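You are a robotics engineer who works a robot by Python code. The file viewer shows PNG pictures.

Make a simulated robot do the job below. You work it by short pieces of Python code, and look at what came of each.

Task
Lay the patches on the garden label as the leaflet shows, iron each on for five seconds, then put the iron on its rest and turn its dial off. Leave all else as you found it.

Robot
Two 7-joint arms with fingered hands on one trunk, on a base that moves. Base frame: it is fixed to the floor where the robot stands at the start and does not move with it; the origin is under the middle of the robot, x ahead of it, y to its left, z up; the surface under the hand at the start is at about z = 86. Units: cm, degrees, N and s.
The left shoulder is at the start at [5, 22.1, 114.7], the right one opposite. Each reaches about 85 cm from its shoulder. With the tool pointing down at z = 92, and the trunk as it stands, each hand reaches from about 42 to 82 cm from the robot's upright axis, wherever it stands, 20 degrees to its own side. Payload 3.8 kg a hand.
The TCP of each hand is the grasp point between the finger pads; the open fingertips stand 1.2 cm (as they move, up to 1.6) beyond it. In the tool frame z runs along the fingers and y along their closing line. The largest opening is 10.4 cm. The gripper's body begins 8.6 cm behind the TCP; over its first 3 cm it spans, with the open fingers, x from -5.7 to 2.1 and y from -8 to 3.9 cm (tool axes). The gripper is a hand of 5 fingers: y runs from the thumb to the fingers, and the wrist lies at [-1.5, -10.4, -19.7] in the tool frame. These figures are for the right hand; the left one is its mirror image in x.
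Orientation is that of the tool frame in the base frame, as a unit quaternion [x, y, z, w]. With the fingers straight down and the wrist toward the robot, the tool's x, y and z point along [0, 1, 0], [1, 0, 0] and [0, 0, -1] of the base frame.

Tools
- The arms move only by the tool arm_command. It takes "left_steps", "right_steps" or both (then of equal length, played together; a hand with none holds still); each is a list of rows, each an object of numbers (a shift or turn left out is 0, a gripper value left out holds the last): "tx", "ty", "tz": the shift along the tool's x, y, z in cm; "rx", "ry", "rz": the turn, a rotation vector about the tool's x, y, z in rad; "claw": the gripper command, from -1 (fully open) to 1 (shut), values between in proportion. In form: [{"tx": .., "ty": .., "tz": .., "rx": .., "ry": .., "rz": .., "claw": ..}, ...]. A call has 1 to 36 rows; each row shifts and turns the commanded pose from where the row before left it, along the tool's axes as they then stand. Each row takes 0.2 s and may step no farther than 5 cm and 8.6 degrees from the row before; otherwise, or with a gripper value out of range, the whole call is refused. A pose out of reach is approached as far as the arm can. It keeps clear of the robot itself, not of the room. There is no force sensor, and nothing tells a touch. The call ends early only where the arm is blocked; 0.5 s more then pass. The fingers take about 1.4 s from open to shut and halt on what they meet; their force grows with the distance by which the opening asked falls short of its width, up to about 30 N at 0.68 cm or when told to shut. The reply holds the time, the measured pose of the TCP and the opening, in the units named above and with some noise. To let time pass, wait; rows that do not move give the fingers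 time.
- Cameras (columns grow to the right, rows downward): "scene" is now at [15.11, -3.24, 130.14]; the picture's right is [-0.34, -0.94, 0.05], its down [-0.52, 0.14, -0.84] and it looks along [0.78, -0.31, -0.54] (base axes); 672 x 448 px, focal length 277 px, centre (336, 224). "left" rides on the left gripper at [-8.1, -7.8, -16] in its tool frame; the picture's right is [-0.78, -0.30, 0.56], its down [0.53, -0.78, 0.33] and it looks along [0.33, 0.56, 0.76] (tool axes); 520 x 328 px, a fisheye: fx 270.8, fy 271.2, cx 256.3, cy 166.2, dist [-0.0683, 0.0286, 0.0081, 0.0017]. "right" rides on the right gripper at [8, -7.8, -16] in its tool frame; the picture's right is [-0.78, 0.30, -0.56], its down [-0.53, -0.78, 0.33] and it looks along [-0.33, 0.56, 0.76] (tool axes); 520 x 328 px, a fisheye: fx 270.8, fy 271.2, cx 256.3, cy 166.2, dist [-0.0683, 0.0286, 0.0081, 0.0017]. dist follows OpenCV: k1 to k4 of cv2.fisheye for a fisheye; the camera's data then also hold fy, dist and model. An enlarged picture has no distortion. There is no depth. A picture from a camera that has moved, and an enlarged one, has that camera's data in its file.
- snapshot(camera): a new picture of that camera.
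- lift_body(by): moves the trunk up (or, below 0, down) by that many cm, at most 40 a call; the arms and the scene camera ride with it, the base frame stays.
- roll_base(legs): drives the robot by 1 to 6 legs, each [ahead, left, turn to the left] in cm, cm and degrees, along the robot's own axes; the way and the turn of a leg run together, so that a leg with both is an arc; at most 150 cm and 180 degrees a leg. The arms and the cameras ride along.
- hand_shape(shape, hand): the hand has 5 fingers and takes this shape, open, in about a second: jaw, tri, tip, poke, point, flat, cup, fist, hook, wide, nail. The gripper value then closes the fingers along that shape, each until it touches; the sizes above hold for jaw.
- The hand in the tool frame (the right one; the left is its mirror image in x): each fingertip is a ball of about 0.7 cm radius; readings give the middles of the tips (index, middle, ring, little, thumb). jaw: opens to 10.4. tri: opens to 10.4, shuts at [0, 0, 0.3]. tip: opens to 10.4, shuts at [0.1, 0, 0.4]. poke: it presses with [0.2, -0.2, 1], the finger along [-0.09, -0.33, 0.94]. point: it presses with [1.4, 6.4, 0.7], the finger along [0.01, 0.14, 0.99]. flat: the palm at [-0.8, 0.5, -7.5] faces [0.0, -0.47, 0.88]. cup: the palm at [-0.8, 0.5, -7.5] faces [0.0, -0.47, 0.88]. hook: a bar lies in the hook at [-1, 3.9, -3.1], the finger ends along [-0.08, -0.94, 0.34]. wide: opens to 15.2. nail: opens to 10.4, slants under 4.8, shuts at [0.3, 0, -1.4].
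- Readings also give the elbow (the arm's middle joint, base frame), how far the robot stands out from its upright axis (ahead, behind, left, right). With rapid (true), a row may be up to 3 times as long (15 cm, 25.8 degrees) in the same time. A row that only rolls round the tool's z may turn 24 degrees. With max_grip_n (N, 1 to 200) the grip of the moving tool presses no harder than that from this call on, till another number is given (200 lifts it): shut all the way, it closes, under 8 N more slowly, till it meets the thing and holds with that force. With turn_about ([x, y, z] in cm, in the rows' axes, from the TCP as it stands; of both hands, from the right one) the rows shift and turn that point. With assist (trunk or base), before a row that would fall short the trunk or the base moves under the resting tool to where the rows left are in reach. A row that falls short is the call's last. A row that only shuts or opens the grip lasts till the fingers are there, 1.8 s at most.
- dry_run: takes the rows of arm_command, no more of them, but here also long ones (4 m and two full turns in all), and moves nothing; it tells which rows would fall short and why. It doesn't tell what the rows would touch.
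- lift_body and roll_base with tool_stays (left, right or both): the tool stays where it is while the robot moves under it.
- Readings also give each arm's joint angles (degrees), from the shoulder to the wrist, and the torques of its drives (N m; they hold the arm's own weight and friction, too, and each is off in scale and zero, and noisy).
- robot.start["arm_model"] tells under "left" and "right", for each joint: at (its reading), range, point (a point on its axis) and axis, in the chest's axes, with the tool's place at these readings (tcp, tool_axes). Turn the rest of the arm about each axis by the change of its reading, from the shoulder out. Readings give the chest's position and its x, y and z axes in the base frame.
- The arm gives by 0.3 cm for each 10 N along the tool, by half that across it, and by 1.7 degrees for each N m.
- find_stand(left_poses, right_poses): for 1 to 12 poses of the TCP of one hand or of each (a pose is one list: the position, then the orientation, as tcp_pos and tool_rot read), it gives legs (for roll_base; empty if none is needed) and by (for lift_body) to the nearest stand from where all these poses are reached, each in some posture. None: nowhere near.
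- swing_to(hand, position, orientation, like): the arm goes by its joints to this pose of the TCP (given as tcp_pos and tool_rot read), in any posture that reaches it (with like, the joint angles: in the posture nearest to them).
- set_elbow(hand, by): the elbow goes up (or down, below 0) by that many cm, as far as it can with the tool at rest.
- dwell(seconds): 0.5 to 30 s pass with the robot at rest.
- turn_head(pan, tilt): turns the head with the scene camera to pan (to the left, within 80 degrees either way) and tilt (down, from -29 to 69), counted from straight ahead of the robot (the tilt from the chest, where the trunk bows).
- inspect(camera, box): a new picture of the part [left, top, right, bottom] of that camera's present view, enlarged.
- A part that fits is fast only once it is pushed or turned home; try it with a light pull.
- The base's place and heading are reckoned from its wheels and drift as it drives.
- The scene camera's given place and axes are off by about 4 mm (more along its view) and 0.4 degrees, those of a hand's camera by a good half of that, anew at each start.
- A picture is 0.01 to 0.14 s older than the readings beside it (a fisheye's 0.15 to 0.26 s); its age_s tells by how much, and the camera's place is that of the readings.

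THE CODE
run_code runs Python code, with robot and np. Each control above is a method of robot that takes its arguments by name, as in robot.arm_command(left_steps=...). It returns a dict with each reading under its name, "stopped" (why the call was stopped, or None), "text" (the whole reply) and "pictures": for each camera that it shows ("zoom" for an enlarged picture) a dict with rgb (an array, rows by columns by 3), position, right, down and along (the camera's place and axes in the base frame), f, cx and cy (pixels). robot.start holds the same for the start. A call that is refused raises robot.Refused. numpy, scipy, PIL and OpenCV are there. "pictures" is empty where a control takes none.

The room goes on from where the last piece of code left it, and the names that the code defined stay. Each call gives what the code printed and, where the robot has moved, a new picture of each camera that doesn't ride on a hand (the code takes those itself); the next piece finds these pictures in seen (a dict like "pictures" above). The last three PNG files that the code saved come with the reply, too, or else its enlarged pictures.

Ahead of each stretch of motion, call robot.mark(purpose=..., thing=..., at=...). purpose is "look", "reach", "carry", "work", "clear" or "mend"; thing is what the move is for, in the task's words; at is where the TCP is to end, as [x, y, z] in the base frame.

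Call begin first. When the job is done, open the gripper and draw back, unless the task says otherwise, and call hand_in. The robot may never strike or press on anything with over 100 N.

Request:
begin()

```text
The code runs in /workdir/runs/start0.
clock: 0.0
left_tcp_pos: [54.17, 7.68, 107.34]
left_tool_rot: [0.707, 0.707, -0.001, -0.001]
left_finger_gap: 10.36
left_shape: jaw
left_fingertips: [[-0.64, 5.87, 0.25], [1.12, 5.89, 0.4], [2.78, 5.97, 0.0], [4.24, 5.76, -1.85], [-0.06, -5.9, 0.21]]
left_joint angles: [69.8, 15.6, -34.6, 104.9, 29.0, -115.2, 41.3]
left_joint torques: [16.21, -0.37, 5.04, 2.46, -0.51, 0.68, -0.01]
left_elbow: [31.66, 28.37, 103.22]
right_tcp_pos: [43.07, -24.19, 111.45]
right_tool_rot: [0.707, 0.707, 0.0, -0.001]
right_finger_gap: 10.38
right_shape: jaw
right_fingertips: [[0.64, 5.8, 0.32], [-1.12, 5.93, 0.42], [-2.84, 5.79, 0.0], [-4.28, 5.7, -1.87], [0.02, -5.95, 0.28]]
right_joint angles: [6.6, 116.5, 27.0, 128.9, 97.8, -66.1, 51.9]
right_joint torques: [9.55, 10.12, 6.8, -5.45, -0.32, 0.29, 0.08]
right_elbow: [7.96, -47.71, 128.85]
trunk travel left (down, up): [-22.5, 23.1]
robot x, y, heading: [0.05, -0.43, 0.0]
stands out: [61.7, 31.6, 35.3, 55.5]
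chest position: [1.06, 0.09, 115.22]
chest axes: [[0.99, 0.0, -0.1411], [0.0, 1.0, 0.0001], [0.1411, -0.0001, 0.99]]
head pan, tilt: [-20.2, 24.8]
at 0 s; pictures: scene
```

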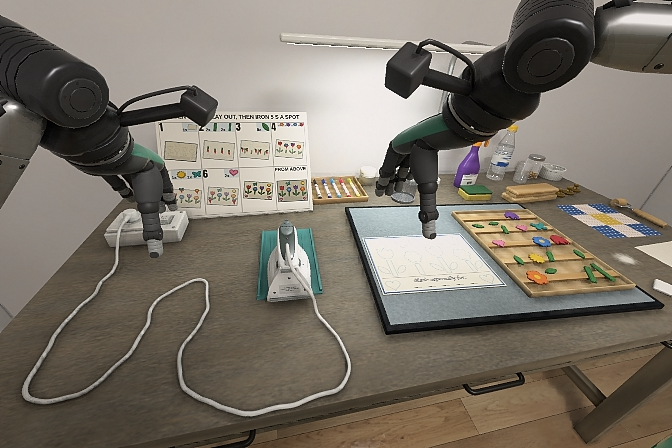

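```python
from PIL import Image
import json
print(robot.start.keys())
def save(p,name,scale=1):
    im=Image.fromarray(np.asarray(p['rgb']).astype(np.uint8))
    if scale!=1: im=im.resize((int(im.width*scale),int(im.height*scale)),Image.LANCZOS)
    im.save(name)
def cam(p): return {k:v for k,v in p.items() if k!='rgb'}
r=robot.inspect(camera='scene',box=[150,105,320,225]); z1=r['pictures']['zoom']; save(z1,'z1.png'); print(cam(z1), z1['rgb'].shape)
r=robot.inspect(camera='scene',box=[440,195,650,315]); z2=r['pictures']['zoom']; save(z2,'z2.png'); print(cam(z2))
r=robot.inspect(camera='scene',box=[350,215,520,315]); z3=r['pictures']['zoom']; save(z3,'z3.png'); print(cam(z3))
print(r['text'])
print(robot.start['arm_model'])
```

```text
dict_keys(['stopped', 'text', 'clock', 'left_tcp_pos', 'left_tool_rot', 'left_finger_gap', 'left_shape', 'left_fingertips', 'left_joint angles', 'left_joint torques', 'left_elbow', 'right_tcp_pos', 'right_tool_rot', 'right_finger_gap', 'right_shape', 'right_fingertips', 'right_joint angles', 'right_joint torques', 'right_elbow', 'trunk travel left (down, up)', 'robot x, y, heading', 'stands out', 'chest position', 'chest axes', 'head pan, tilt', 'pictures', 'arm_model'])
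{'position': array([ 15.11,  -3.24, 130.14]), 'right': array([-0.3422, -0.9384,  0.0487]), 'down': array([-0.5173,  0.1449, -0.8434]), 'along': array([ 0.7844, -0.3139, -0.535 ]), 'f': 1032.5, 'cx': 713.1, 'cy': 444.3, 'age_s': 0.036} (448, 672, 3)
{'position': array([ 15.11,  -3.24, 130.14]), 'right': array([-0.3422, -0.9384,  0.0487]), 'down': array([-0.5173,  0.1449, -0.8434]), 'along': array([ 0.7844, -0.3139, -0.535 ]), 'f': 885.0, 'cx': -332.8, 'cy': 124.8, 'age_s': 0.036}
{'position': array([ 15.11,  -3.24, 130.14]), 'right': array([-0.3422, -0.9384,  0.0487]), 'down': array([-0.5173,  0.1449, -0.8434]), 'along': array([ 0.7844, -0.3139, -0.535 ]), 'f': 1093.3, 'cx': -55.3, 'cy': 61.9, 'age_s': 0.036}
3.95 times; it has an f, cx and cy of its own
{'left': {'at': [69.83, 15.61, -34.56, 104.92, 28.98, -115.16, 41.29], 'range': [[-66.0, 170.0], [-23.0, 147.0], [-147.0, 147.0], [2.0, 144.0], [-164.0, 164.0], [-115.0, 115.0], [-172.0, 172.0]], 'point': [[3.97, 15.21, 0.02], [3.97, 22.12, 0.02], [11.89, 24.47, -2.89], [31.64, 28.36, -7.54], [36.43, 22.44, 0.27], [40.45, 9.13, 17.7], [44.34, 9.13, 13.82]], 'axis': [[0.0, -1.0, 0.0001], [0.3445, 0.0001, 0.9388], [-0.9042, -0.269, 0.3319], [0.0126, -0.7932, -0.6088], [-0.1799, 0.5971, -0.7817], [-0.4656, -0.7517, -0.4671], [-0.7078, -0.0005, 0.7064]], 'slides': [False, False, False, False, False, False, False], 'tcp': [53.55, 7.64, -0.37], 'tool_axes': [[-0.0007, 1.0, 0.0], [0.9901, 0.0007, 0.1402], [0.1402, 0.0001, -0.9901]]}, 'right': {'at': [6.61, 116.52, 26.97, 128.9, 97.75, -66.15, 51.86], 'range': [[-66.0, 170.0], [-23.0, 147.0], [-147.0, 147.0], [2.0, 144.0], [-164.0, 164.0], [-115.0, 115.0], [-172.0, 172.0]], 'point': [[3.97, -15.2, 0.02], [3.97, -22.1, 0.02], [3.52, -29.94, 3.91], [4.95, -47.63, 14.48], [13.57, -41.76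, 17.64], [28.85, -25.72, 20.21], [32.75, -25.72, 16.33]], 'axis': [[0.0, -1.0, 0.0001], [-0.9933, 0.0, -0.1153], [-0.0515, -0.8947, 0.4437], [-0.5424, 0.3981, 0.7398], [0.6849, 0.7195, 0.1151], [0.5552, -0.6176, 0.5571], [0.7085, 0.0004, -0.7057]], 'slides': [False, False, False, False, False, False, False], 'tcp': [41.97, -24.21, 2.16], 'tool_axes': [[-0.0003, 1.0, 0.0003], [0.99, 0.0003, 0.1412], [0.1412, 0.0003, -0.99]]}}
at 0 s; pictures: z1.png, z2.png, z3.png
```

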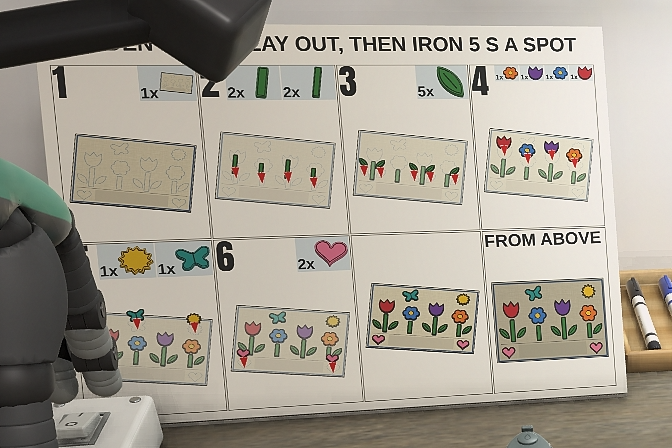

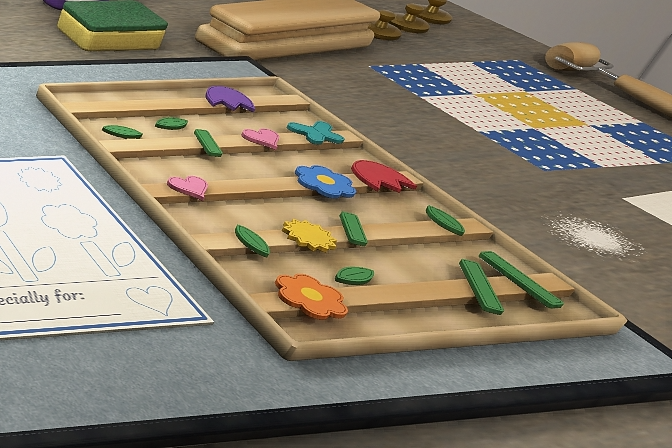

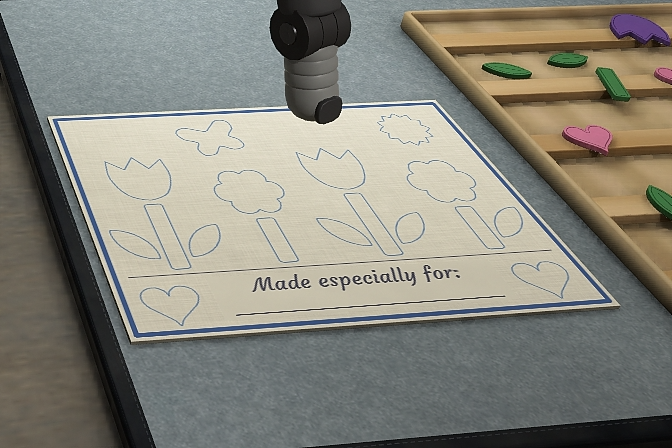

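```python
r=robot.inspect(camera='scene',box=[230,160,320,220]); p=r['pictures']['zoom']; save(p,'z1.png',1.5)
r=robot.inspect(camera='scene',box=[225,210,360,310]); p=r['pictures']['zoom']; save(p,'z2.png',1.5)
r=robot.inspect(camera='scene',box=[90,185,210,265]); p=r['pictures']['zoom']; save(p,'z3.png',1.5)
```

```text
at 0 s; pictures: z1.png, z2.png, z3.png
```

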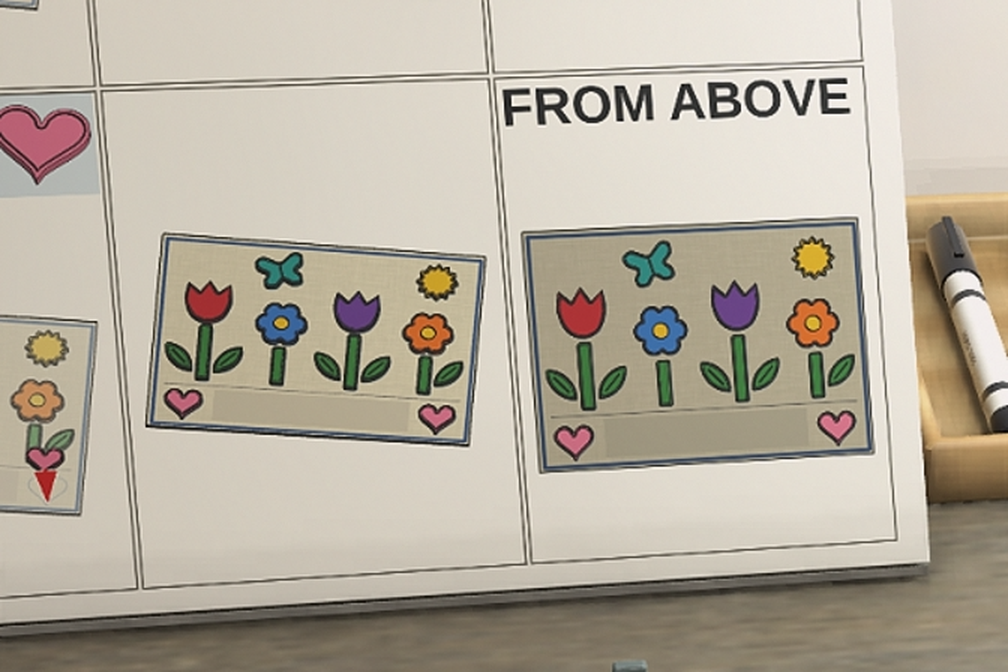

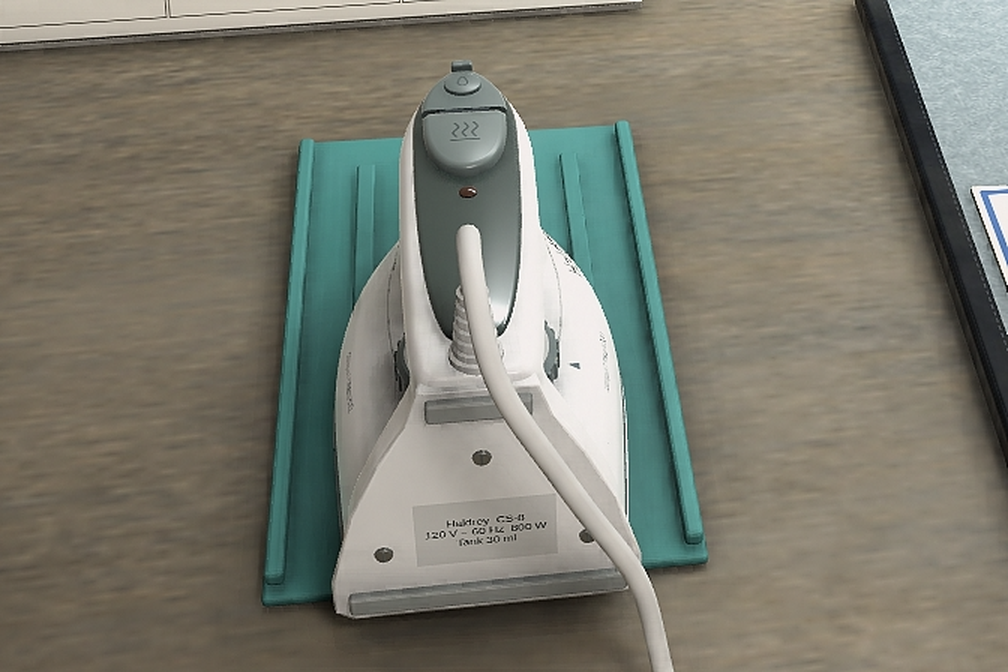

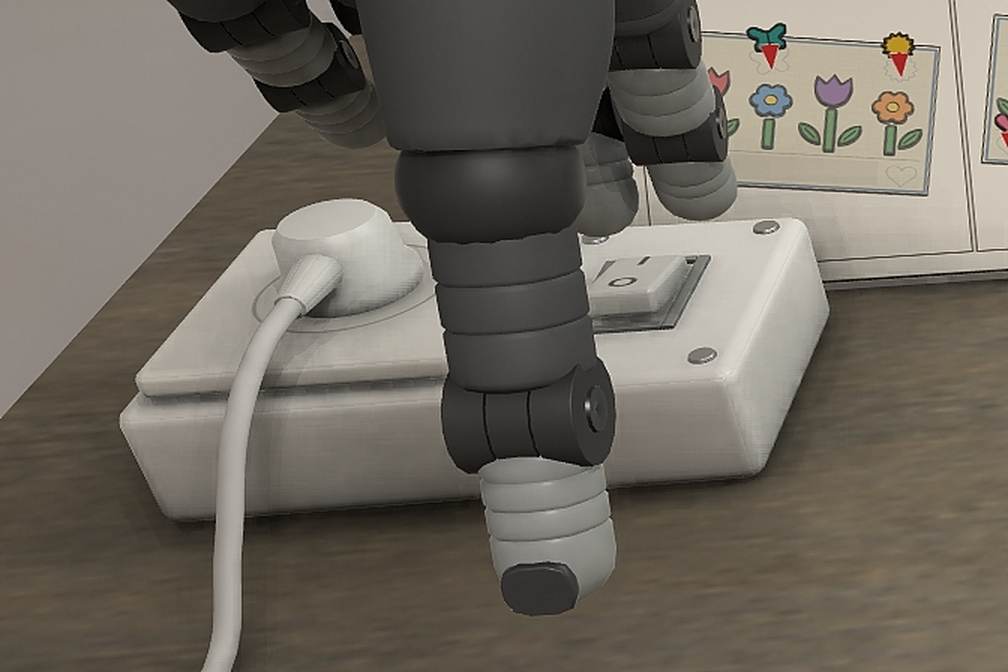

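```python
r=robot.snapshot(camera='left'); pl=r['pictures']['left']; save(pl,'l.png',2); print(cam(pl))
r=robot.snapshot(camera='right'); pr=r['pictures']['right']; save(pr,'r.png',2); print(cam(pr))
r=robot.snapshot(camera='scene'); ps=r['pictures']['scene']; save(ps,'s.png',2); print(cam(ps))
```

```text
{'position': array([ 46.3 ,  -0.47, 123.41]), 'right': array([-0.2956, -0.7773, -0.5553]), 'down': array([-0.7784,  0.533 , -0.3317]), 'along': array([ 0.5539,  0.3343, -0.7626]), 'f': 270.8, 'cx': 256.3, 'cy': 166.2, 'fy': 271.2, 'dist': array([-0.0683,  0.0286,  0.0081,  0.0017]), 'model': 'fisheye', 'age_s': 0.202}
{'position': array([ 35.21, -16.13, 127.29]), 'right': array([ 0.2958, -0.777 ,  0.5556]), 'down': array([-0.7773, -0.5339, -0.3329]), 'along': array([ 0.5553, -0.3334, -0.7619]), 'f': 270.8, 'cx': 256.3, 'cy': 166.2, 'fy': 271.2, 'dist': array([-0.0683,  0.0286,  0.0081,  0.0017]), 'model': 'fisheye', 'age_s': 0.2}
{'position': array([ 15.11,  -3.24, 130.14]), 'right': array([-0.3422, -0.9384,  0.0487]), 'down': array([-0.5173,  0.1449, -0.8434]), 'along': array([ 0.7844, -0.3139, -0.535 ]), 'f': 276.6, 'cx': 336.0, 'cy': 224.0, 'age_s': 0.036}
at 0 s; pictures: l.png, r.png, s.png
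```

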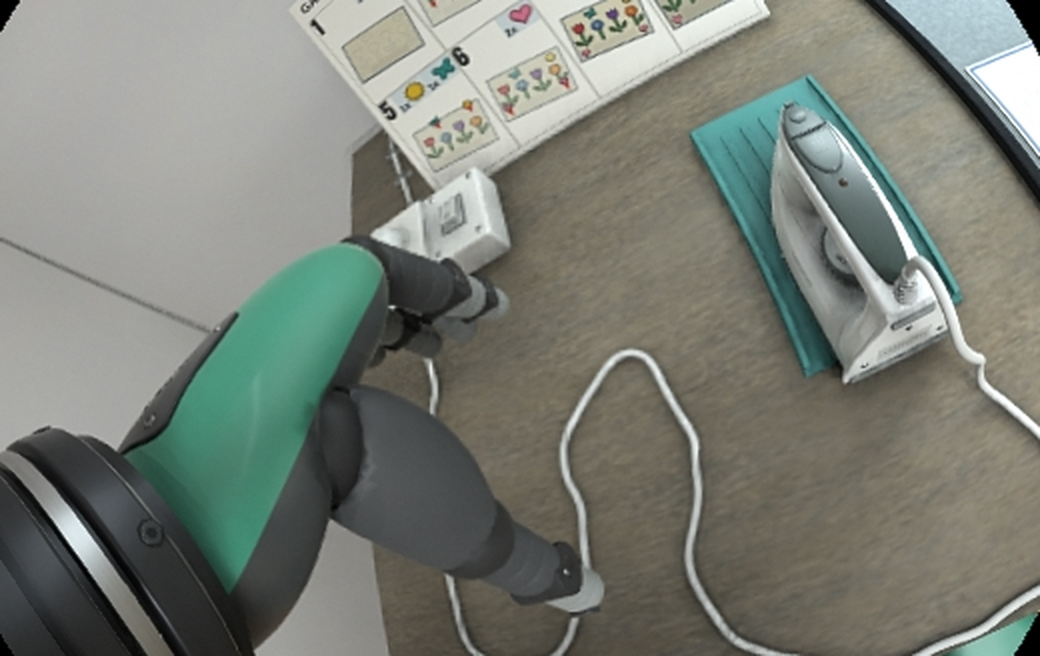

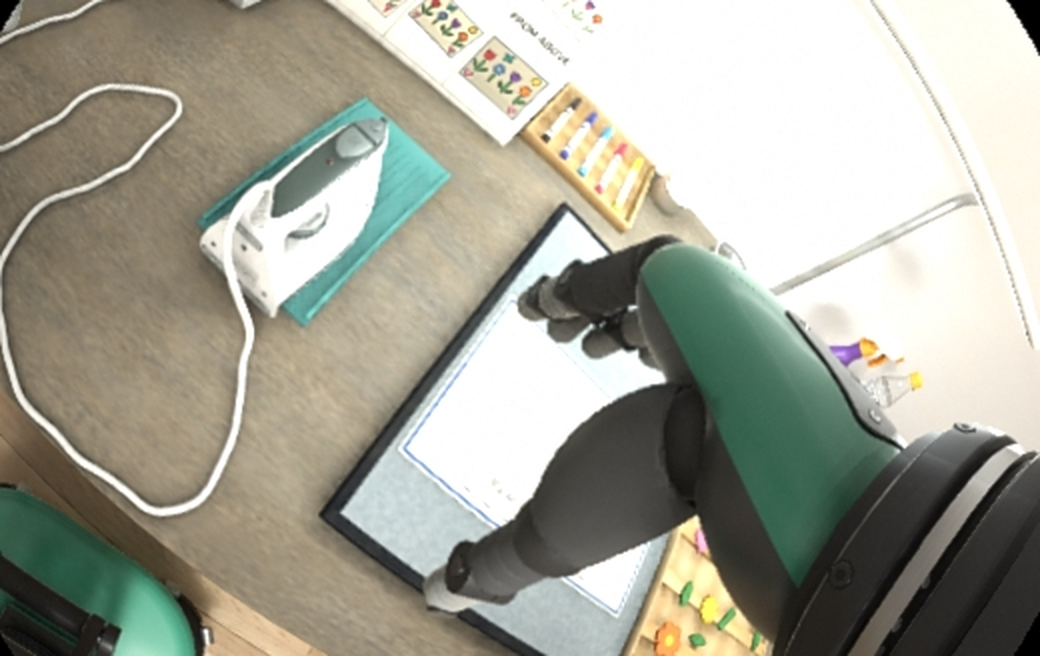

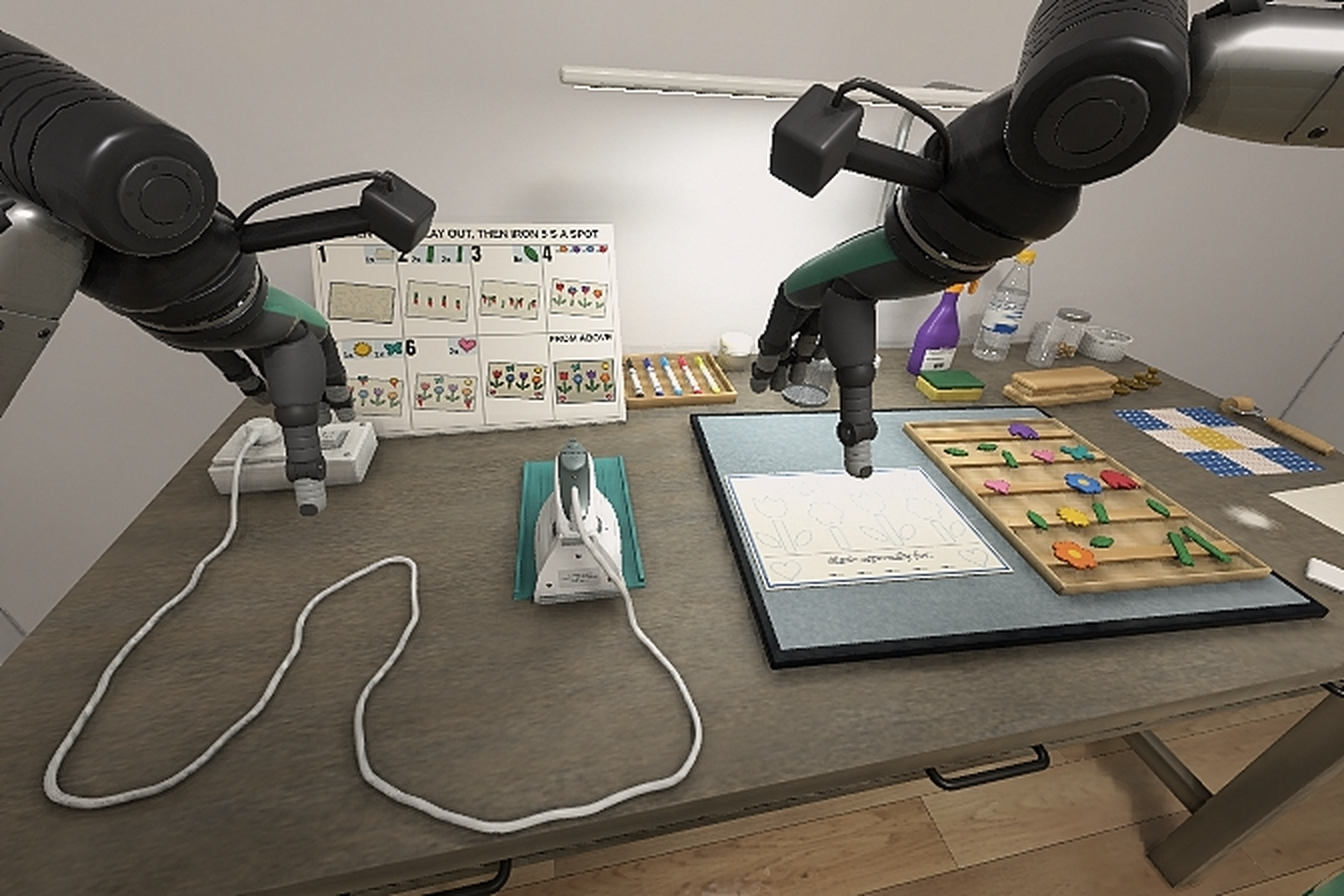

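```python
r=robot.inspect(camera='left',box=[365,45,485,195]); pli=r['pictures']['zoom']; save(pli,'z1.png',2); print(cam(pli),pli['rgb'].shape)
r=robot.inspect(camera='right',box=[95,50,205,165]); pri=r['pictures']['zoom']; save(pri,'z2.png',2); print(cam(pri),pri['rgb'].shape)
r=robot.inspect(camera='left',box=[180,70,270,145]); pls=r['pictures']['zoom']; save(pls,'z3.png',2); print(cam(pls))
```

```text
{'position': array([ 46.3 ,  -0.47, 123.41]), 'right': array([-0.2956, -0.7773, -0.5553]), 'down': array([-0.7784,  0.533 , -0.3317]), 'along': array([ 0.5539,  0.3343, -0.7626]), 'f': 576.5, 'cx': -248.9, 'cy': 419.8, 'age_s': 0.202} (520, 520, 3)
{'position': array([ 35.21, -16.13, 127.29]), 'right': array([ 0.2958, -0.777 ,  0.5556]), 'down': array([-0.7773, -0.5339, -0.3329]), 'along': array([ 0.5553, -0.3334, -0.7619]), 'f': 910.1, 'cx': 694.6, 'cy': 511.7, 'age_s': 0.2} (520, 520, 3)
{'position': array([ 46.3 ,  -0.47, 123.41]), 'right': array([-0.2956, -0.7773, -0.5553]), 'down': array([-0.7784,  0.533 , -0.3317]), 'along': array([ 0.5539,  0.3343, -0.7626]), 'f': 1442.9, 'cx': 443.2, 'cy': 595.4, 'age_s': 0.202}
at 0 s; pictures: z1.png, z2.png, z3.png
```

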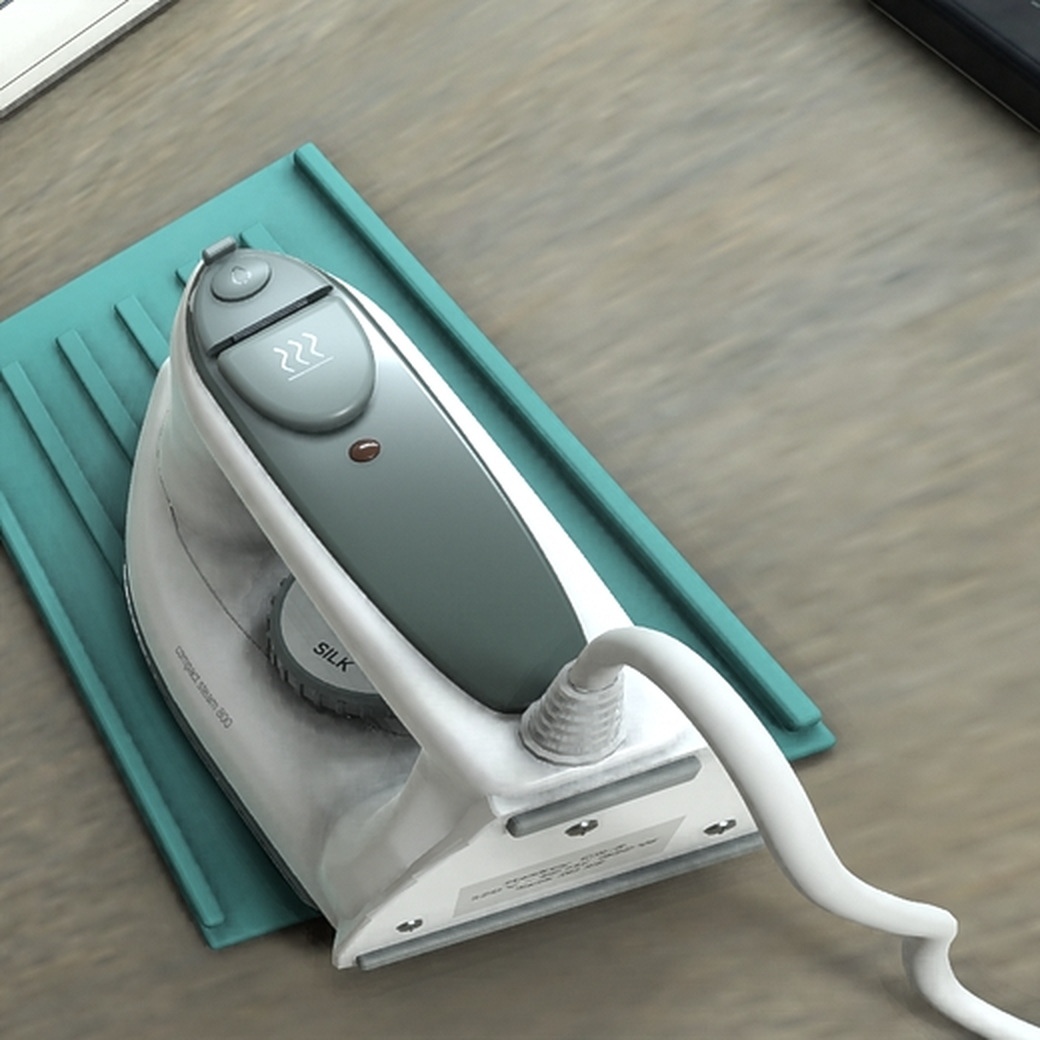

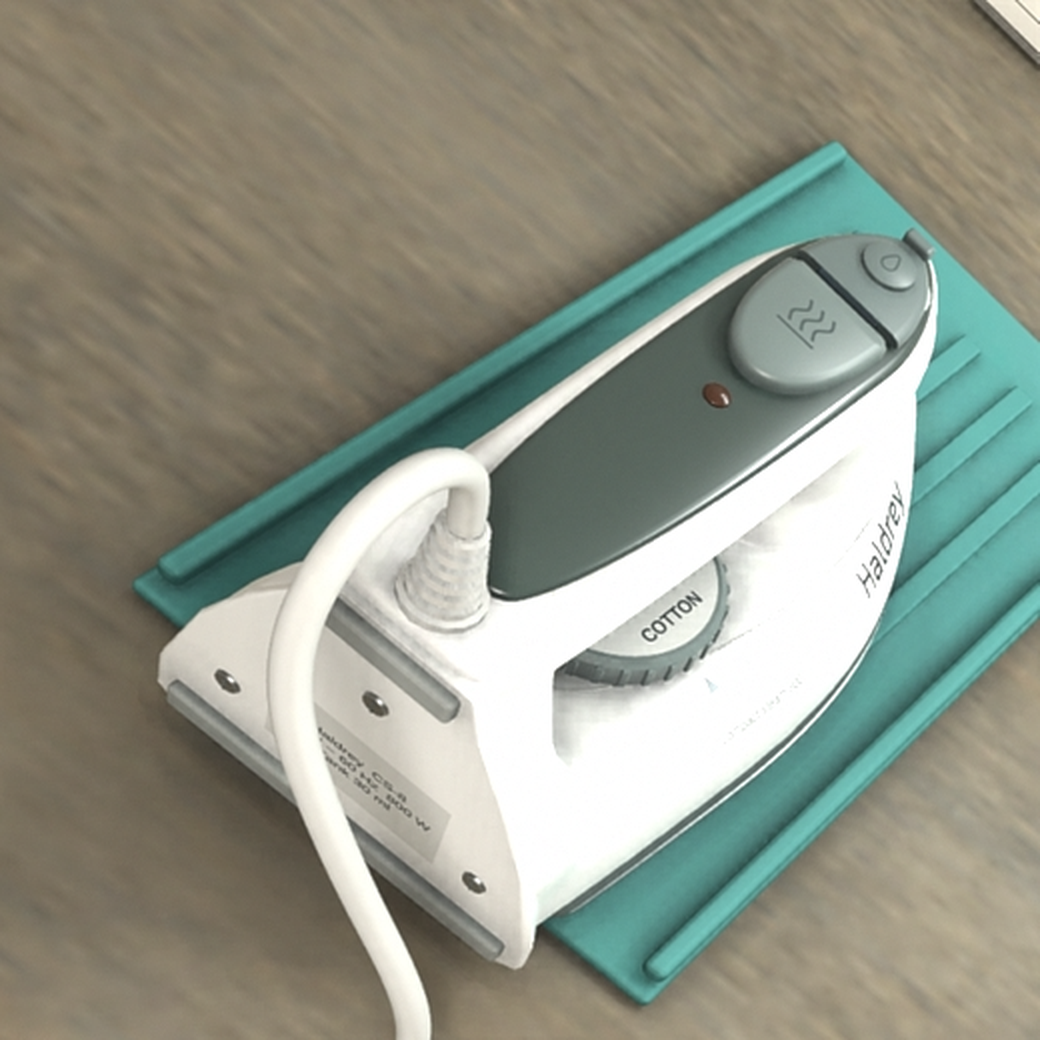

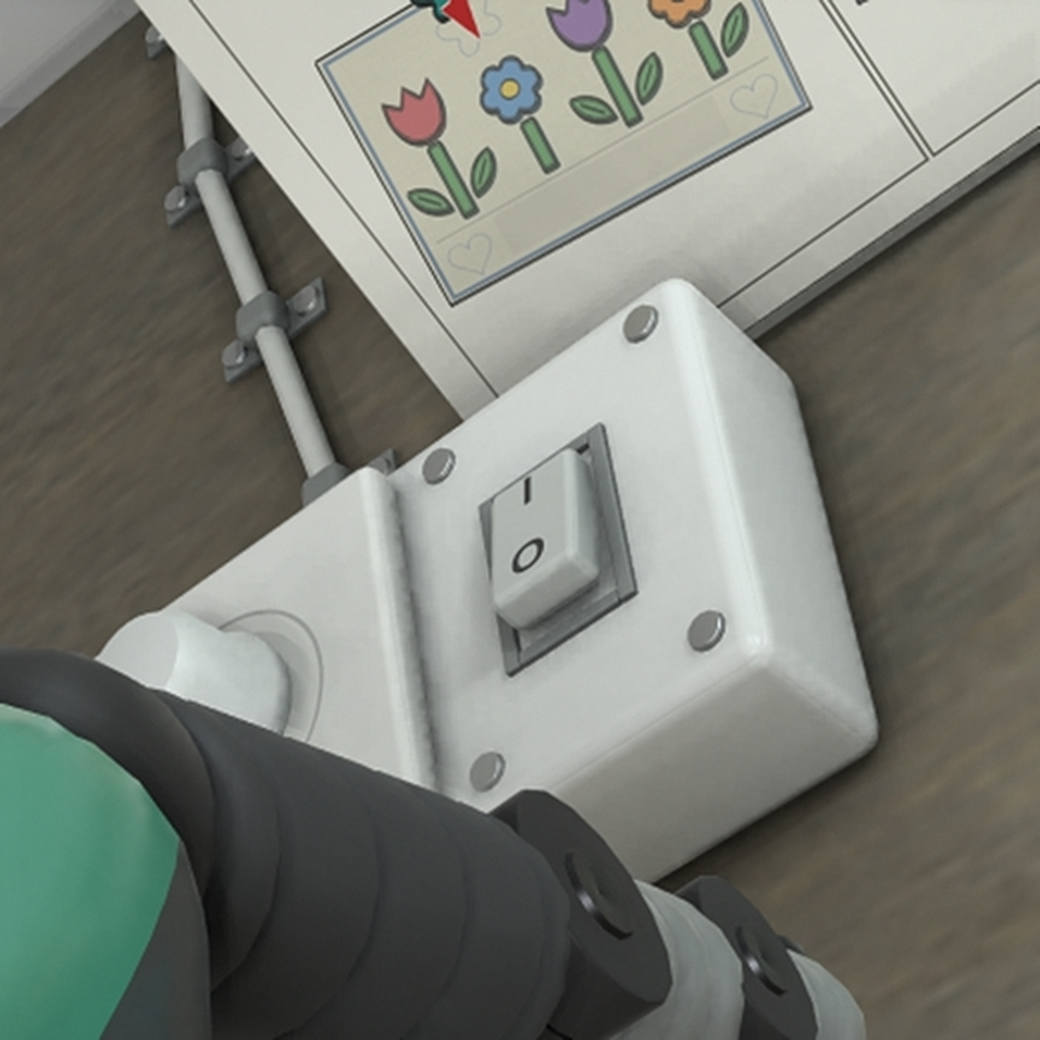

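```python
import cv2
from scipy.spatial.transform import Rotation as Rot
np.set_printoptions(precision=2,suppress=True,linewidth=160)
def Rc(p):
    M=np.array([p['right'],p['down'],p['along']],float).T
    u,s,vt=np.linalg.svd(M); return u@vt
def ray(p,u,v):
    if p.get('model')=='fisheye':
        K=np.array([[p['f'],0,p['cx']],[0,p['fy'],p['cy']],[0,0,1.]])
        xy=cv2.fisheye.undistortPoints(np.array([[[u,v]]],float),K,np.array(p['dist'],float))[0,0]
        d=np.array([xy[0],xy[1],1])
    else: d=np.array([(u-p['cx'])/p['f'],(v-p['cy'])/p['f'],1])
    d=Rc(p)@d
    return np.array(p['position'],float),d/np.linalg.norm(d)
def onz(p,u,v,z):
    o,d=ray(p,u,v); return o+d*(z-o[2])/d[2]
def tri(*obs):
    A=np.zeros((3,3));b=np.zeros(3);rs=[]
    for p,u,v in obs:
        o,d=ray(p,u,v);M=np.eye(3)-np.outer(d,d);A+=M;b+=M@o;rs.append((o,M))
    x=np.linalg.solve(A,b)
    return x,np.array([np.linalg.norm(M@(x-o)) for o,M in rs])
def proj(p,X):
    X=np.atleast_2d(X).astype(float); c=(X-np.array(p['position']))@Rc(p)
    if p.get('model')=='fisheye':
        r=np.hypot(c[:,0],c[:,1]);th=np.arctan2(r,c[:,2]);k=p['dist']
        td=th*(1+k[0]*th**2+k[1]*th**4+k[2]*th**6+k[3]*th**8)
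        return np.stack([p['cx']+p['f']*td*c[:,0]/r,p['cy']+p['fy']*td*c[:,1]/r],1)
    return np.stack([p['cx']+p['f']*c[:,0]/c[:,2],p['cy']+p['f']*c[:,1]/c[:,2]],1)
r=robot.inspect(camera='scene',box=[225,210,360,310]); psi=r['pictures']['zoom']
def S(u,v): return (psi,u/1.5,v/1.5)
def L(u,v): return (pli,u/2,v/2)
def Rr(u,v): return (pri,u/2,v/2)
print('lamp',tri(S(468,191),L(365,450),Rr(716,395)))
print('screw top',tri(S(481,457),L(581,827),Rr(376,703)))
print('screw L',tri(S(383,554),L(409,924),Rr(228,681)))
print('screw R',tri(S(587,535),L(720,826),Rr(474,882)))
print('drop',tri(S(462,82),L(240,275),Rr(891,264)))
print('rest near L',tri(S(263,603),L(212,947),Rr(134,587)))
print('rest near R',tri(S(706,562),L(835,745),Rr(645,1002)))
print('rest far L',tri(S(301,140),Rr(836,143)))
print('rest far R',tri(S(626,122),L(311,143)))
print('pointer',tri(S(575,366),Rr(711,686)))
print('cord base',tri(S(465,362),L(572,735),Rr(440,600)))
# label corners
print('label NL',tri((z3,131,341),(pr,399/2,451/2)))
print('label NR',tri((z3,620,306),(pr,620/2,618/2)))
print('label FL',tri((z3,48,117),(pr,514/2,300/2),(pl,966/2,68/2)))
print('mat NL',tri((ps,772/2,668/2),(pr,321/2,515/2)))
print('mat FL',tri((ps,691/2,414/2),(pr,565/2,203/2)))
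for n,(u,v) in dict(NL=(131,341),NR=(620,306),FL=(48,117),FR=(436,100)).items(): print(n,onz(z3,u,v,87))
for n,(u,v) in dict(NL=(287,350),NR=(625,318),FL=(39,87),FR=(278,78)).items(): print('tray',n,onz(z2,u,v,88))
for u,v in [(0,893),(500,857),(1344,672)]: print('edge',onz(ps,u/2,v/2,86))
```

```text
lamp (array([ 60.96, -11.13,  96.97]), array([0.18, 0.12, 0.27]))
screw top (array([52.8 , -9.7 , 93.96]), array([0.14, 0.09, 0.21]))
screw L (array([53.3 , -6.89, 90.6 ]), array([0.14, 0.09, 0.22]))
screw R (array([ 52.31, -12.51,  90.61]), array([0.12, 0.1 , 0.22]))
drop (array([ 66.54, -12.1 ,  97.31]), array([0.2 , 0.13, 0.31]))
rest near L (array([55.77, -3.54, 87.1 ]), array([0.16, 0.11, 0.26]))
rest near R (array([ 53.48, -16.51,  87.12]), array([0.09, 0.09, 0.17]))
rest far L (array([77.99, -7.8 , 88.43]), array([0.27, 0.27]))
rest far R (array([ 76.8 , -20.42,  87.93]), array([0.07, 0.07]))
pointer (array([ 58.55, -13.85,  91.52]), array([0.14, 0.14]))
cord base (array([53.79, -9.77, 96.57]), array([0.25, 0.07, 0.25]))
label NL (array([ 47.7 , -27.33,  89.37]), array([0.1, 0.1]))
label NR (array([ 42.17, -54.15,  89.13]), array([0.02, 0.02]))
label FL (array([ 67.5 , -32.  ,  88.41]), array([0.33, 0.54, 0.23]))
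mat NL (array([ 40.61, -24.3 ,  87.6 ]), array([0.04, 0.04]))
mat FL (array([ 80.61, -32.33,  90.82]), array([0.18, 0.18]))
NL [ 49.64 -28.63  87.  ]
NR [ 43.58 -56.83  87.  ]
FL [ 69.78 -33.    87.  ]
FR [ 63.82 -61.33  87.  ]
tray NL [ 39.44 -58.26  88.  ]
tray NR [ 34.15 -85.3   88.  ]
tray FL [ 73.47 -66.14  88.  ]
tray FR [ 68.21 -92.65  88.  ]
edge [42.3  29.45 86.  ]
edge [34.23 -0.04 86.  ]
edge [ 23.71 -78.58  86.  ]
at 0 s; pictures: 014_zoom.png
```

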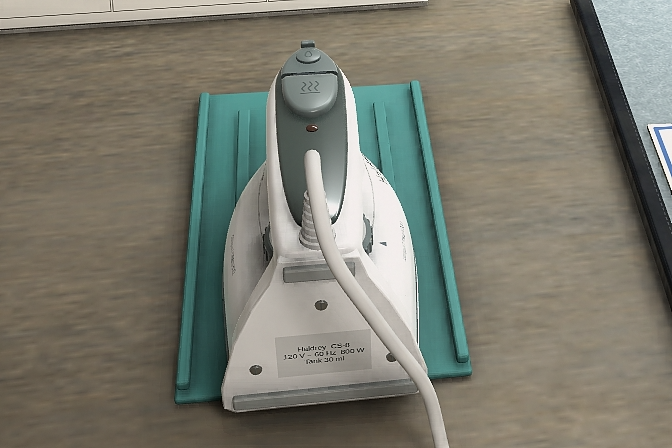

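```python
def zoom(camera,box):
    return robot.inspect(camera=camera,box=[float(b) for b in box])['pictures']['zoom']
def topview(pics,c,ang,w,h,z,s=30):
    # c centre xy; ang: direction of picture 'up' in deg; w,h cm
    a=np.radians(ang); up=np.array([np.cos(a),np.sin(a)]); rt=np.array([np.sin(a),-np.cos(a)])
    W,H=int(w*s),int(h*s)
    uu,vv=np.meshgrid((np.arange(W)+.5-W/2)/s,(np.arange(H)+.5-H/2)/s)
    X=np.array(c)[None,None,:2]+uu[...,None]*rt-vv[...,None]*up
    X=np.concatenate([X,np.full((H,W,1),z)],2).reshape(-1,3)
    acc=np.zeros((H,W,3));ws=np.zeros((H,W))
    for p in pics:
        q=proj(p,X).reshape(H,W,2).astype(np.float32)-PO
        hh,ww=p['rgb'].shape[:2]
        im=cv2.remap(np.asarray(p['rgb']).astype(np.uint8),q[...,0],q[...,1],cv2.INTER_CUBIC)
        wt=np.clip(np.minimum(np.minimum(q[...,0],ww-1-q[...,0]),np.minimum(q[...,1],hh-1-q[...,1])),0,30)
        acc+=im*wt[...,None];ws+=wt
    return (acc/np.maximum(ws,1e-6)[...,None]).clip(0,255).astype(np.uint8)
PO=np.float32(0.5)
tiles=[zoom('scene',[x,y,x+112,y+75]) for x in (350,440,530) for y in (195,245)]
im=topview(tiles,(54,-60),-12,64,40,88.3,24); Image.fromarray(im).save('t.png')
```

```text
at 0 s; pictures: t.png
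```

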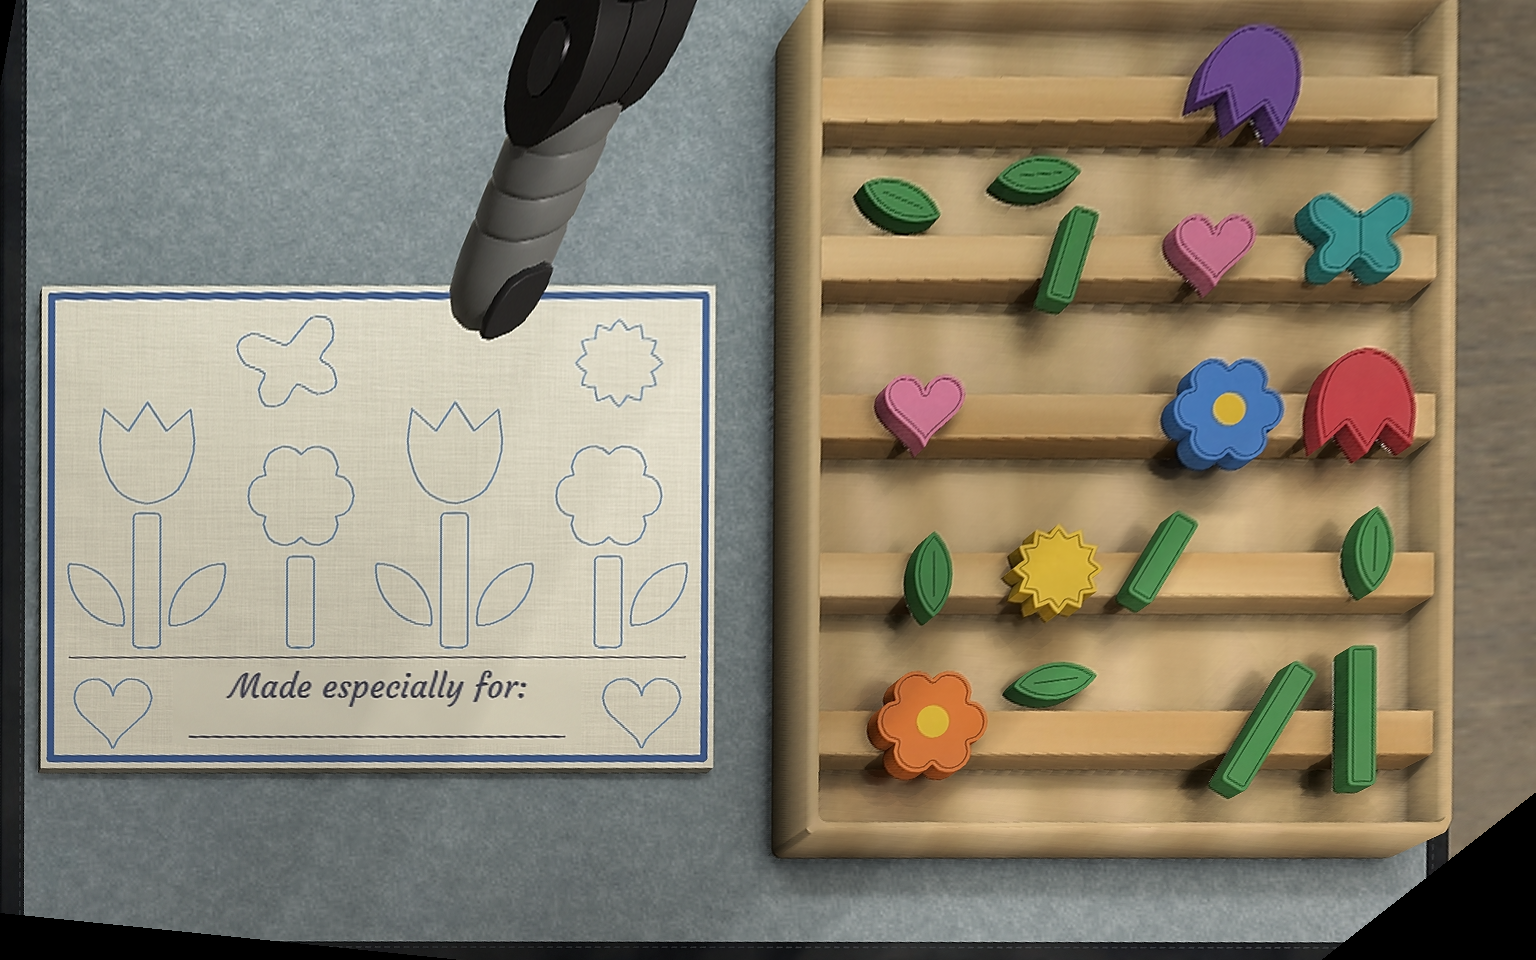

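```python
from scipy.optimize import least_squares
AM=robot.start['arm_model']
def rod(a,t):
    K=np.array([[0,-a[2],a[1]],[a[2],0,-a[0]],[-a[1],a[0],0]]);return np.eye(3)+np.sin(t)*K+(1-np.cos(t))*K@K
MOD={}
for h in AM:
    m=AM[h];ax=np.array(m['axis']);ax/=np.linalg.norm(ax,axis=1)[:,None]
    Rt=np.array(m['tool_axes']).T;u,s,vt=np.linalg.svd(Rt)
    MOD[h]=dict(at=np.array(m['at']),rg=np.array(m['range']),pt=np.array(m['point']),ax=ax,tcp=np.array(m['tcp']),R=u@vt)
def fk(h,q,full=False):
    m=MOD[h];R=np.eye(3);t=np.zeros(3);pts=[];axs=[]
    for i in range(7):
        pts.append(R@m['pt'][i]+t);axs.append(R@m['ax'][i])
        Ri=rod(m['ax'][i],np.radians(q[i]-m['at'][i]));t=t+R@(m['pt'][i]-Ri@m['pt'][i]);R=R@Ri
    p=R@m['tcp']+t
    if full: return p,R@m['R'],np.array(pts),np.array(axs)
    return p,R@m['R']
def ik(h,p,R,q0,it=60,margin=3):
    m=MOD[h];q=np.array(q0,float);lo=m['rg'][:,0]+margin;hi=m['rg'][:,1]-margin
    for k in range(it):
        pp,RR,pts,axs=fk(h,q,True)
        e=np.r_[p-pp,20*Rot.from_matrix(R@RR.T).as_rotvec()]
        if np.linalg.norm(e)<0.02: break
        J=np.vstack([np.cross(axs,pp-pts).T,20*axs.T])
        act=np.ones(7)
        for _ in range(3):
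            Ja=J*act;dq=np.degrees(Ja.T@np.linalg.solve(Ja@Ja.T+1.0*np.eye(6),e))
            bad=((q<=lo+1e-6)&(dq<0))|((q>=hi-1e-6)&(dq>0))
            if not bad.any():break
            act[bad]=0
        s=np.abs(dq).max()
        if s>15:dq*=15/s
        q=np.clip(q+dq,lo,hi)
    return q,np.linalg.norm(e)
def Rdown(yaw):
    a=np.radians(yaw);y=np.array([np.cos(a),np.sin(a),0]);z=np.array([0,0,-1.]);return np.array([np.cross(y,z),y,z]).T
st=robot.start
Cp=np.array(st['chest position']);CR=np.array(st['chest axes']).T
p,R=fk('right',st['right_joint angles']);print(Cp+CR@p,CR@R)
import time
t0=time.time()
def sweep(h,P,Cp,CR):
    q0=MOD[h]['at'];out={}
    for sg in (1,-1):
        q=q0.copy()
        for yaw in range(0,sg*230,sg*10):
            q,e=ik(h,CR.T@(P-Cp),CR.T@Rdown(yaw),q,it=100)
            if e<0.05: out[yaw]=q.copy()
            elif out: break
    return out
for dz in (0,-8):
  for x in (50,60,70,78):
    s=''
    for y in (10,-5,-20,-35,-50):
        o=sweep('right',np.array([x,y,89.5]),Cp+[0,0,dz],CR)
        s+=f' y={y}:'+(f'[{min(o)},{max(o)}]' if o else '-')
    print(dz,x,s)
print(time.time()-t0)
```

```text
[ 42.91 -24.08 111.45] [[-0.  1.  0.]
 [ 1.  0.  0.]
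 [ 0.  0. -1.]]
0 50  y=10:- y=-5:[20,80] y=-20:[-60,130] y=-35:[-140,150] y=-50:[-180,100]
0 60  y=10:- y=-5:- y=-20:[-30,70] y=-35:[-80,60] y=-50:[-90,30]
0 70  y=10:- y=-5:- y=-20:- y=-35:[-20,10] y=-50:-
0 78  y=10:- y=-5:- y=-20:- y=-35:- y=-50:-
-8 50  y=10:- y=-5:[0,100] y=-20:[-80,140] y=-35:[-140,170] y=-50:[-160,100]
-8 60  y=10:- y=-5:- y=-20:[-40,80] y=-35:[-90,80] y=-50:[-100,40]
-8 70  y=10:- y=-5:- y=-20:- y=-35:[-40,30] y=-50:[-40,-10]
-8 78  y=10:- y=-5:- y=-20:- y=-35:- y=-50:-
92.25432062149048
at 0 s; pictures: none, as the robot has not moved
```

```python
q,e=ik('right',CR.T@(np.array([70,-20,89.5])-Cp),CR.T@Rdown(0),MOD['right']['at'],it=200);print(q,e)
p,R,pts,axs=fk('right',q,True);print(Cp+CR@p);print((CR@pts.T).T+Cp)
for j4 in (2,20,60,100,140):
    q=np.array([0,0,0,j4,0,0,0.]);p,R,pts,axs=fk('right',q,True);print(j4,pts[5]-pts[1],np.linalg.norm(pts[5]-pts[1]))
q=np.zeros(7);p,R,pts,axs=fk('right',q,True);print(pts,axs,p,R)
t0=time.time()
r=robot.dry_run(right_steps=[dict(tx=4,ty=27,tz=22)]);print(r['text'],time.time()-t0)
```

```text
[-63.   144.    50.56  78.11  79.06 -34.71  54.25] 2.605036659688218
[ 68.23 -20.91  90.26]
[[  4.99 -15.11 114.68]
 [  4.99 -22.01 114.68]
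 [ 11.7  -27.16 116.97]
 [ 29.23 -37.32 120.99]
 [ 39.23 -34.25 117.92]
 [ 56.61 -23.32 109.22]
 [ 60.19 -23.11 105.05]]
2 [  1.17  -0.02 -62.08] 62.09328673058632
20 [ 11.42  -0.02 -61.03] 62.08779921686422
60 [ 29.9   -0.02 -48.15] 56.67893752173762
100 [ 35.78  -0.02 -26.41] 44.468466774128764
140 [26.3  -0.01 -5.98] 26.97442568664728
[[  3.97 -15.2    0.02]
 [  3.97 -22.1    0.02]
 [  3.97 -22.1   -8.74]
 [  6.94 -22.11 -29.19]
 [  3.99 -22.11 -39.68]
 [  3.99 -22.12 -61.98]
 [  4.   -22.13 -67.48]] [[ 0. -1.  0.]
 [-1.  0. -0.]
 [ 0. -0. -1.]
 [ 0. -1.  0.]
 [ 0. -0. -1.]
 [ 0. -1.  0.]
 [ 0. -0. -1.]] [  0.46 -20.63 -84.01] [[-0.   0.8 -0.6]
 [ 1.  -0.  -0. ]
 [-0.  -0.6 -0.8]]
right hand would fall short: row 1 (row 1: joint 1, 2 at its end (1 is at the shoulder); short by 1.4 cm and 0.0 degrees; another posture of the arm reaches the last pose; with assist the robot looks for a place from which the rows are in reach)
right fingertips at the last pose, as now bent (base frame): [[75.8, -19.6, 89.2], [75.9, -21.3, 89.0], [75.9, -23.0, 89.4], [75.7, -24.5, 91.3], [64.1, -20.2, 89.2]] 0.31458044052124023
at 0 s; pictures: scene
```

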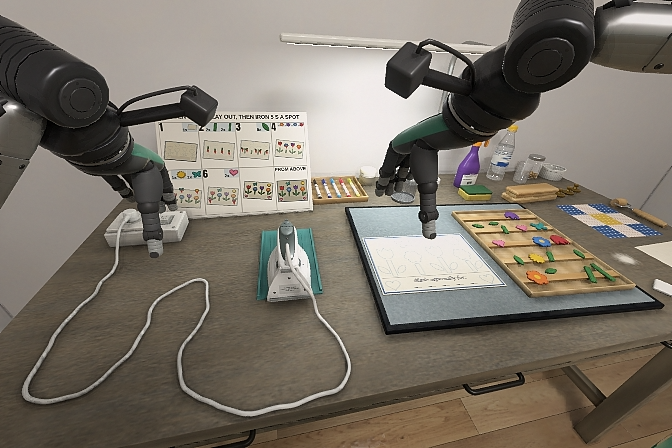

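```python
Z={}
for h in MOD:
    p,R,pts,axs=fk(h,np.zeros(7),True)
    Z[h]=dict(S=pts[1],E=pts[3],W=pts[5],R=R,wt=R.T@(pts[5]-p),sg=np.round([axs[0][1],axs[1][0],axs[2][2],axs[3][1],axs[4][2],axs[5][1],axs[6][2]]))
    q4=np.linspace(12,144,200);Z[h]['q4']=q4
    Z[h]['d']=np.array([np.linalg.norm(Z[h]['E']-Z[h]['S']+rod(np.array([0,Z[h]['sg'][3],0]),np.radians(a))@(Z[h]['W']-Z[h]['E'])) for a in q4])
    print(h,Z[h]['sg'],Z[h]['wt'])
PSI=np.radians(np.arange(-30,150,4.))
def wrap(a): return (a+180)%360-180
def ikall(h,P,R,Cp,CR,psi=PSI):
    """returns Q[4 branches,npsi,7], margin[4,npsi], elbow[npsi,3] (base)"""
    z=Z[h];W=CR.T@(P+R@z['wt']-Cp);Rt=CR.T@R;w=W-z['S'];d=np.linalg.norm(w)
    if d>z['d'][0]-0.3 or d<z['d'][-1]: return None
    q4=np.interp(-d,-z['d'],z['q4']);R4=rod(np.array([0,z['sg'][3],0]),np.radians(q4))
    e0=z['E']-z['S'];w0=e0+R4@(z['W']-z['E']);w0/=np.linalg.norm(w0);n0=np.cross([0,1,0.],w0);n0/=np.linalg.norm(n0)
    if n0@e0<0:n0=-n0
    F0=np.array([w0,n0,np.cross(w0,n0)]).T
    w=w/d;dn=np.array([0,0,-1.]);dn=dn-w*(w@dn);dn/=np.linalg.norm(dn);ou=np.cross(dn,w)*(1 if h=='right' else -1)
    n=np.cos(psi)[:,None]*dn+np.sin(psi)[:,None]*ou
    F=np.stack([np.tile(w,(len(psi),1)),n,np.cross(w,n)],2);Rs=F@F0.T
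    Rw=np.transpose(Rs@R4,(0,2,1))@(Rt@z['R'].T)
    a=np.degrees(np.stack([np.arctan2(Rs[:,0,2],Rs[:,2,2]),np.arcsin(np.clip(-Rs[:,1,2],-1,1)),np.arctan2(Rs[:,1,0],Rs[:,1,1])],1))
    b=np.degrees(np.stack([np.arctan2(Rw[:,1,2],Rw[:,0,2]),np.arccos(np.clip(Rw[:,2,2],-1,1)),np.arctan2(Rw[:,2,1],-Rw[:,2,0])],1))
    a2=a*[1,-1,1]+180;b2=b*[1,-1,1]+[180,0,180]
    Q=np.stack([wrap(np.concatenate([A,np.full((len(psi),1),q4*z['sg'][3]),B],1)*z['sg']) for A in (a,a2) for B in (b,b2)])
    rg=MOD[h]['rg'];mg=np.minimum(Q-rg[:,0],rg[:,1]-Q).min(2)
    return Q,mg,(CR@((Rs@e0)+z['S']).T).T+Cp
Q,mg,el=ikall('right',np.array([70,-20,89.5]),Rdown(0),Cp,CR)
for i in range(0,len(PSI),4): print(round(np.degrees(PSI[i])),el[i],mg[:,i],Q[mg[:,i].argmax(),i])
p,R=fk('right',Q[1,10]);print(Cp+CR@p,CR@R)
```

```text
left [-1.  1.  1. -1.  1. -1.  1.] [  1.5  -10.44 -19.73]
right [-1. -1. -1. -1. -1. -1. -1.] [ -1.5  -10.44 -19.72]
-30 [ 28.93 -14.4   99.47] [   5.46    5.46 -139.46 -139.46] [ 60.23 -17.54  24.77  67.61 -22.65 -75.88 -15.23]
-14 [ 28.81 -18.2   97.94] [  14.37   -5.15 -148.37 -148.37] [ 57.27  -8.63  11.11  67.61 -10.85 -78.29  -6.98]
2 [ 28.8  -22.28  97.51] [ 23.71 -14.9  -57.49 -57.49] [ 56.51   0.71  -1.93  67.61   1.1  -79.     1.54]
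18 [ 28.91 -26.31  98.21] [ 32.97  -2.96 -56.11 -56.11] [ 57.89   9.97 -15.05  67.61  13.04 -77.96  10.03]
34 [ 29.12 -30.    99.99] [ 39.77   8.78 -52.5  -52.5 ] [ 61.5   18.66 -28.93  67.61  24.78 -75.23  18.19]
50 [ 29.42 -33.05 102.71] [ 44.04  17.74 -46.47 -46.47] [ 67.53  26.19 -44.22  67.61  36.22 -70.96  25.74]
66 [ 29.79 -35.22 106.17] [ 49.64  24.47 -37.95 -37.95] [ 76.05  31.87 -61.36  67.61  47.35 -65.36  32.47]
82 [ 30.19 -36.36 110.09] [ 56.34  30.2  -27.35 -27.35] [ 86.65  34.97 -80.19  67.61  58.29 -58.66  38.2 ]
98 [ 30.6  -36.36 114.17] [ 47.25  34.72 -15.92 -15.92] [ 98.08  34.99 -99.75  67.61  69.32 -51.13  42.72]
114 [ 30.98 -35.23 118.09] [28.4  28.4  -5.31 -5.31] [ 108.69   31.91 -118.6    67.61   80.96  -43.02   45.64]
130 [ 31.31 -33.06 121.55] [11.25 11.25 -6.76 -6.76] [ 117.23   26.24 -135.75   67.61   94.17  -34.64   46.2 ]
146 [ 31.55 -30.02 124.29] [ -4.05  -4.05 -14.28 -14.28] [ 123.27   18.72 -151.05   67.61  110.91  -26.45   42.6 ]
[ 70.   -19.97  89.5 ] [[ 0.  1.  0.]
 [ 1. -0.  0.]
 [ 0.  0. -1.]]
at 0 s; pictures: none, as the robot has not moved
```

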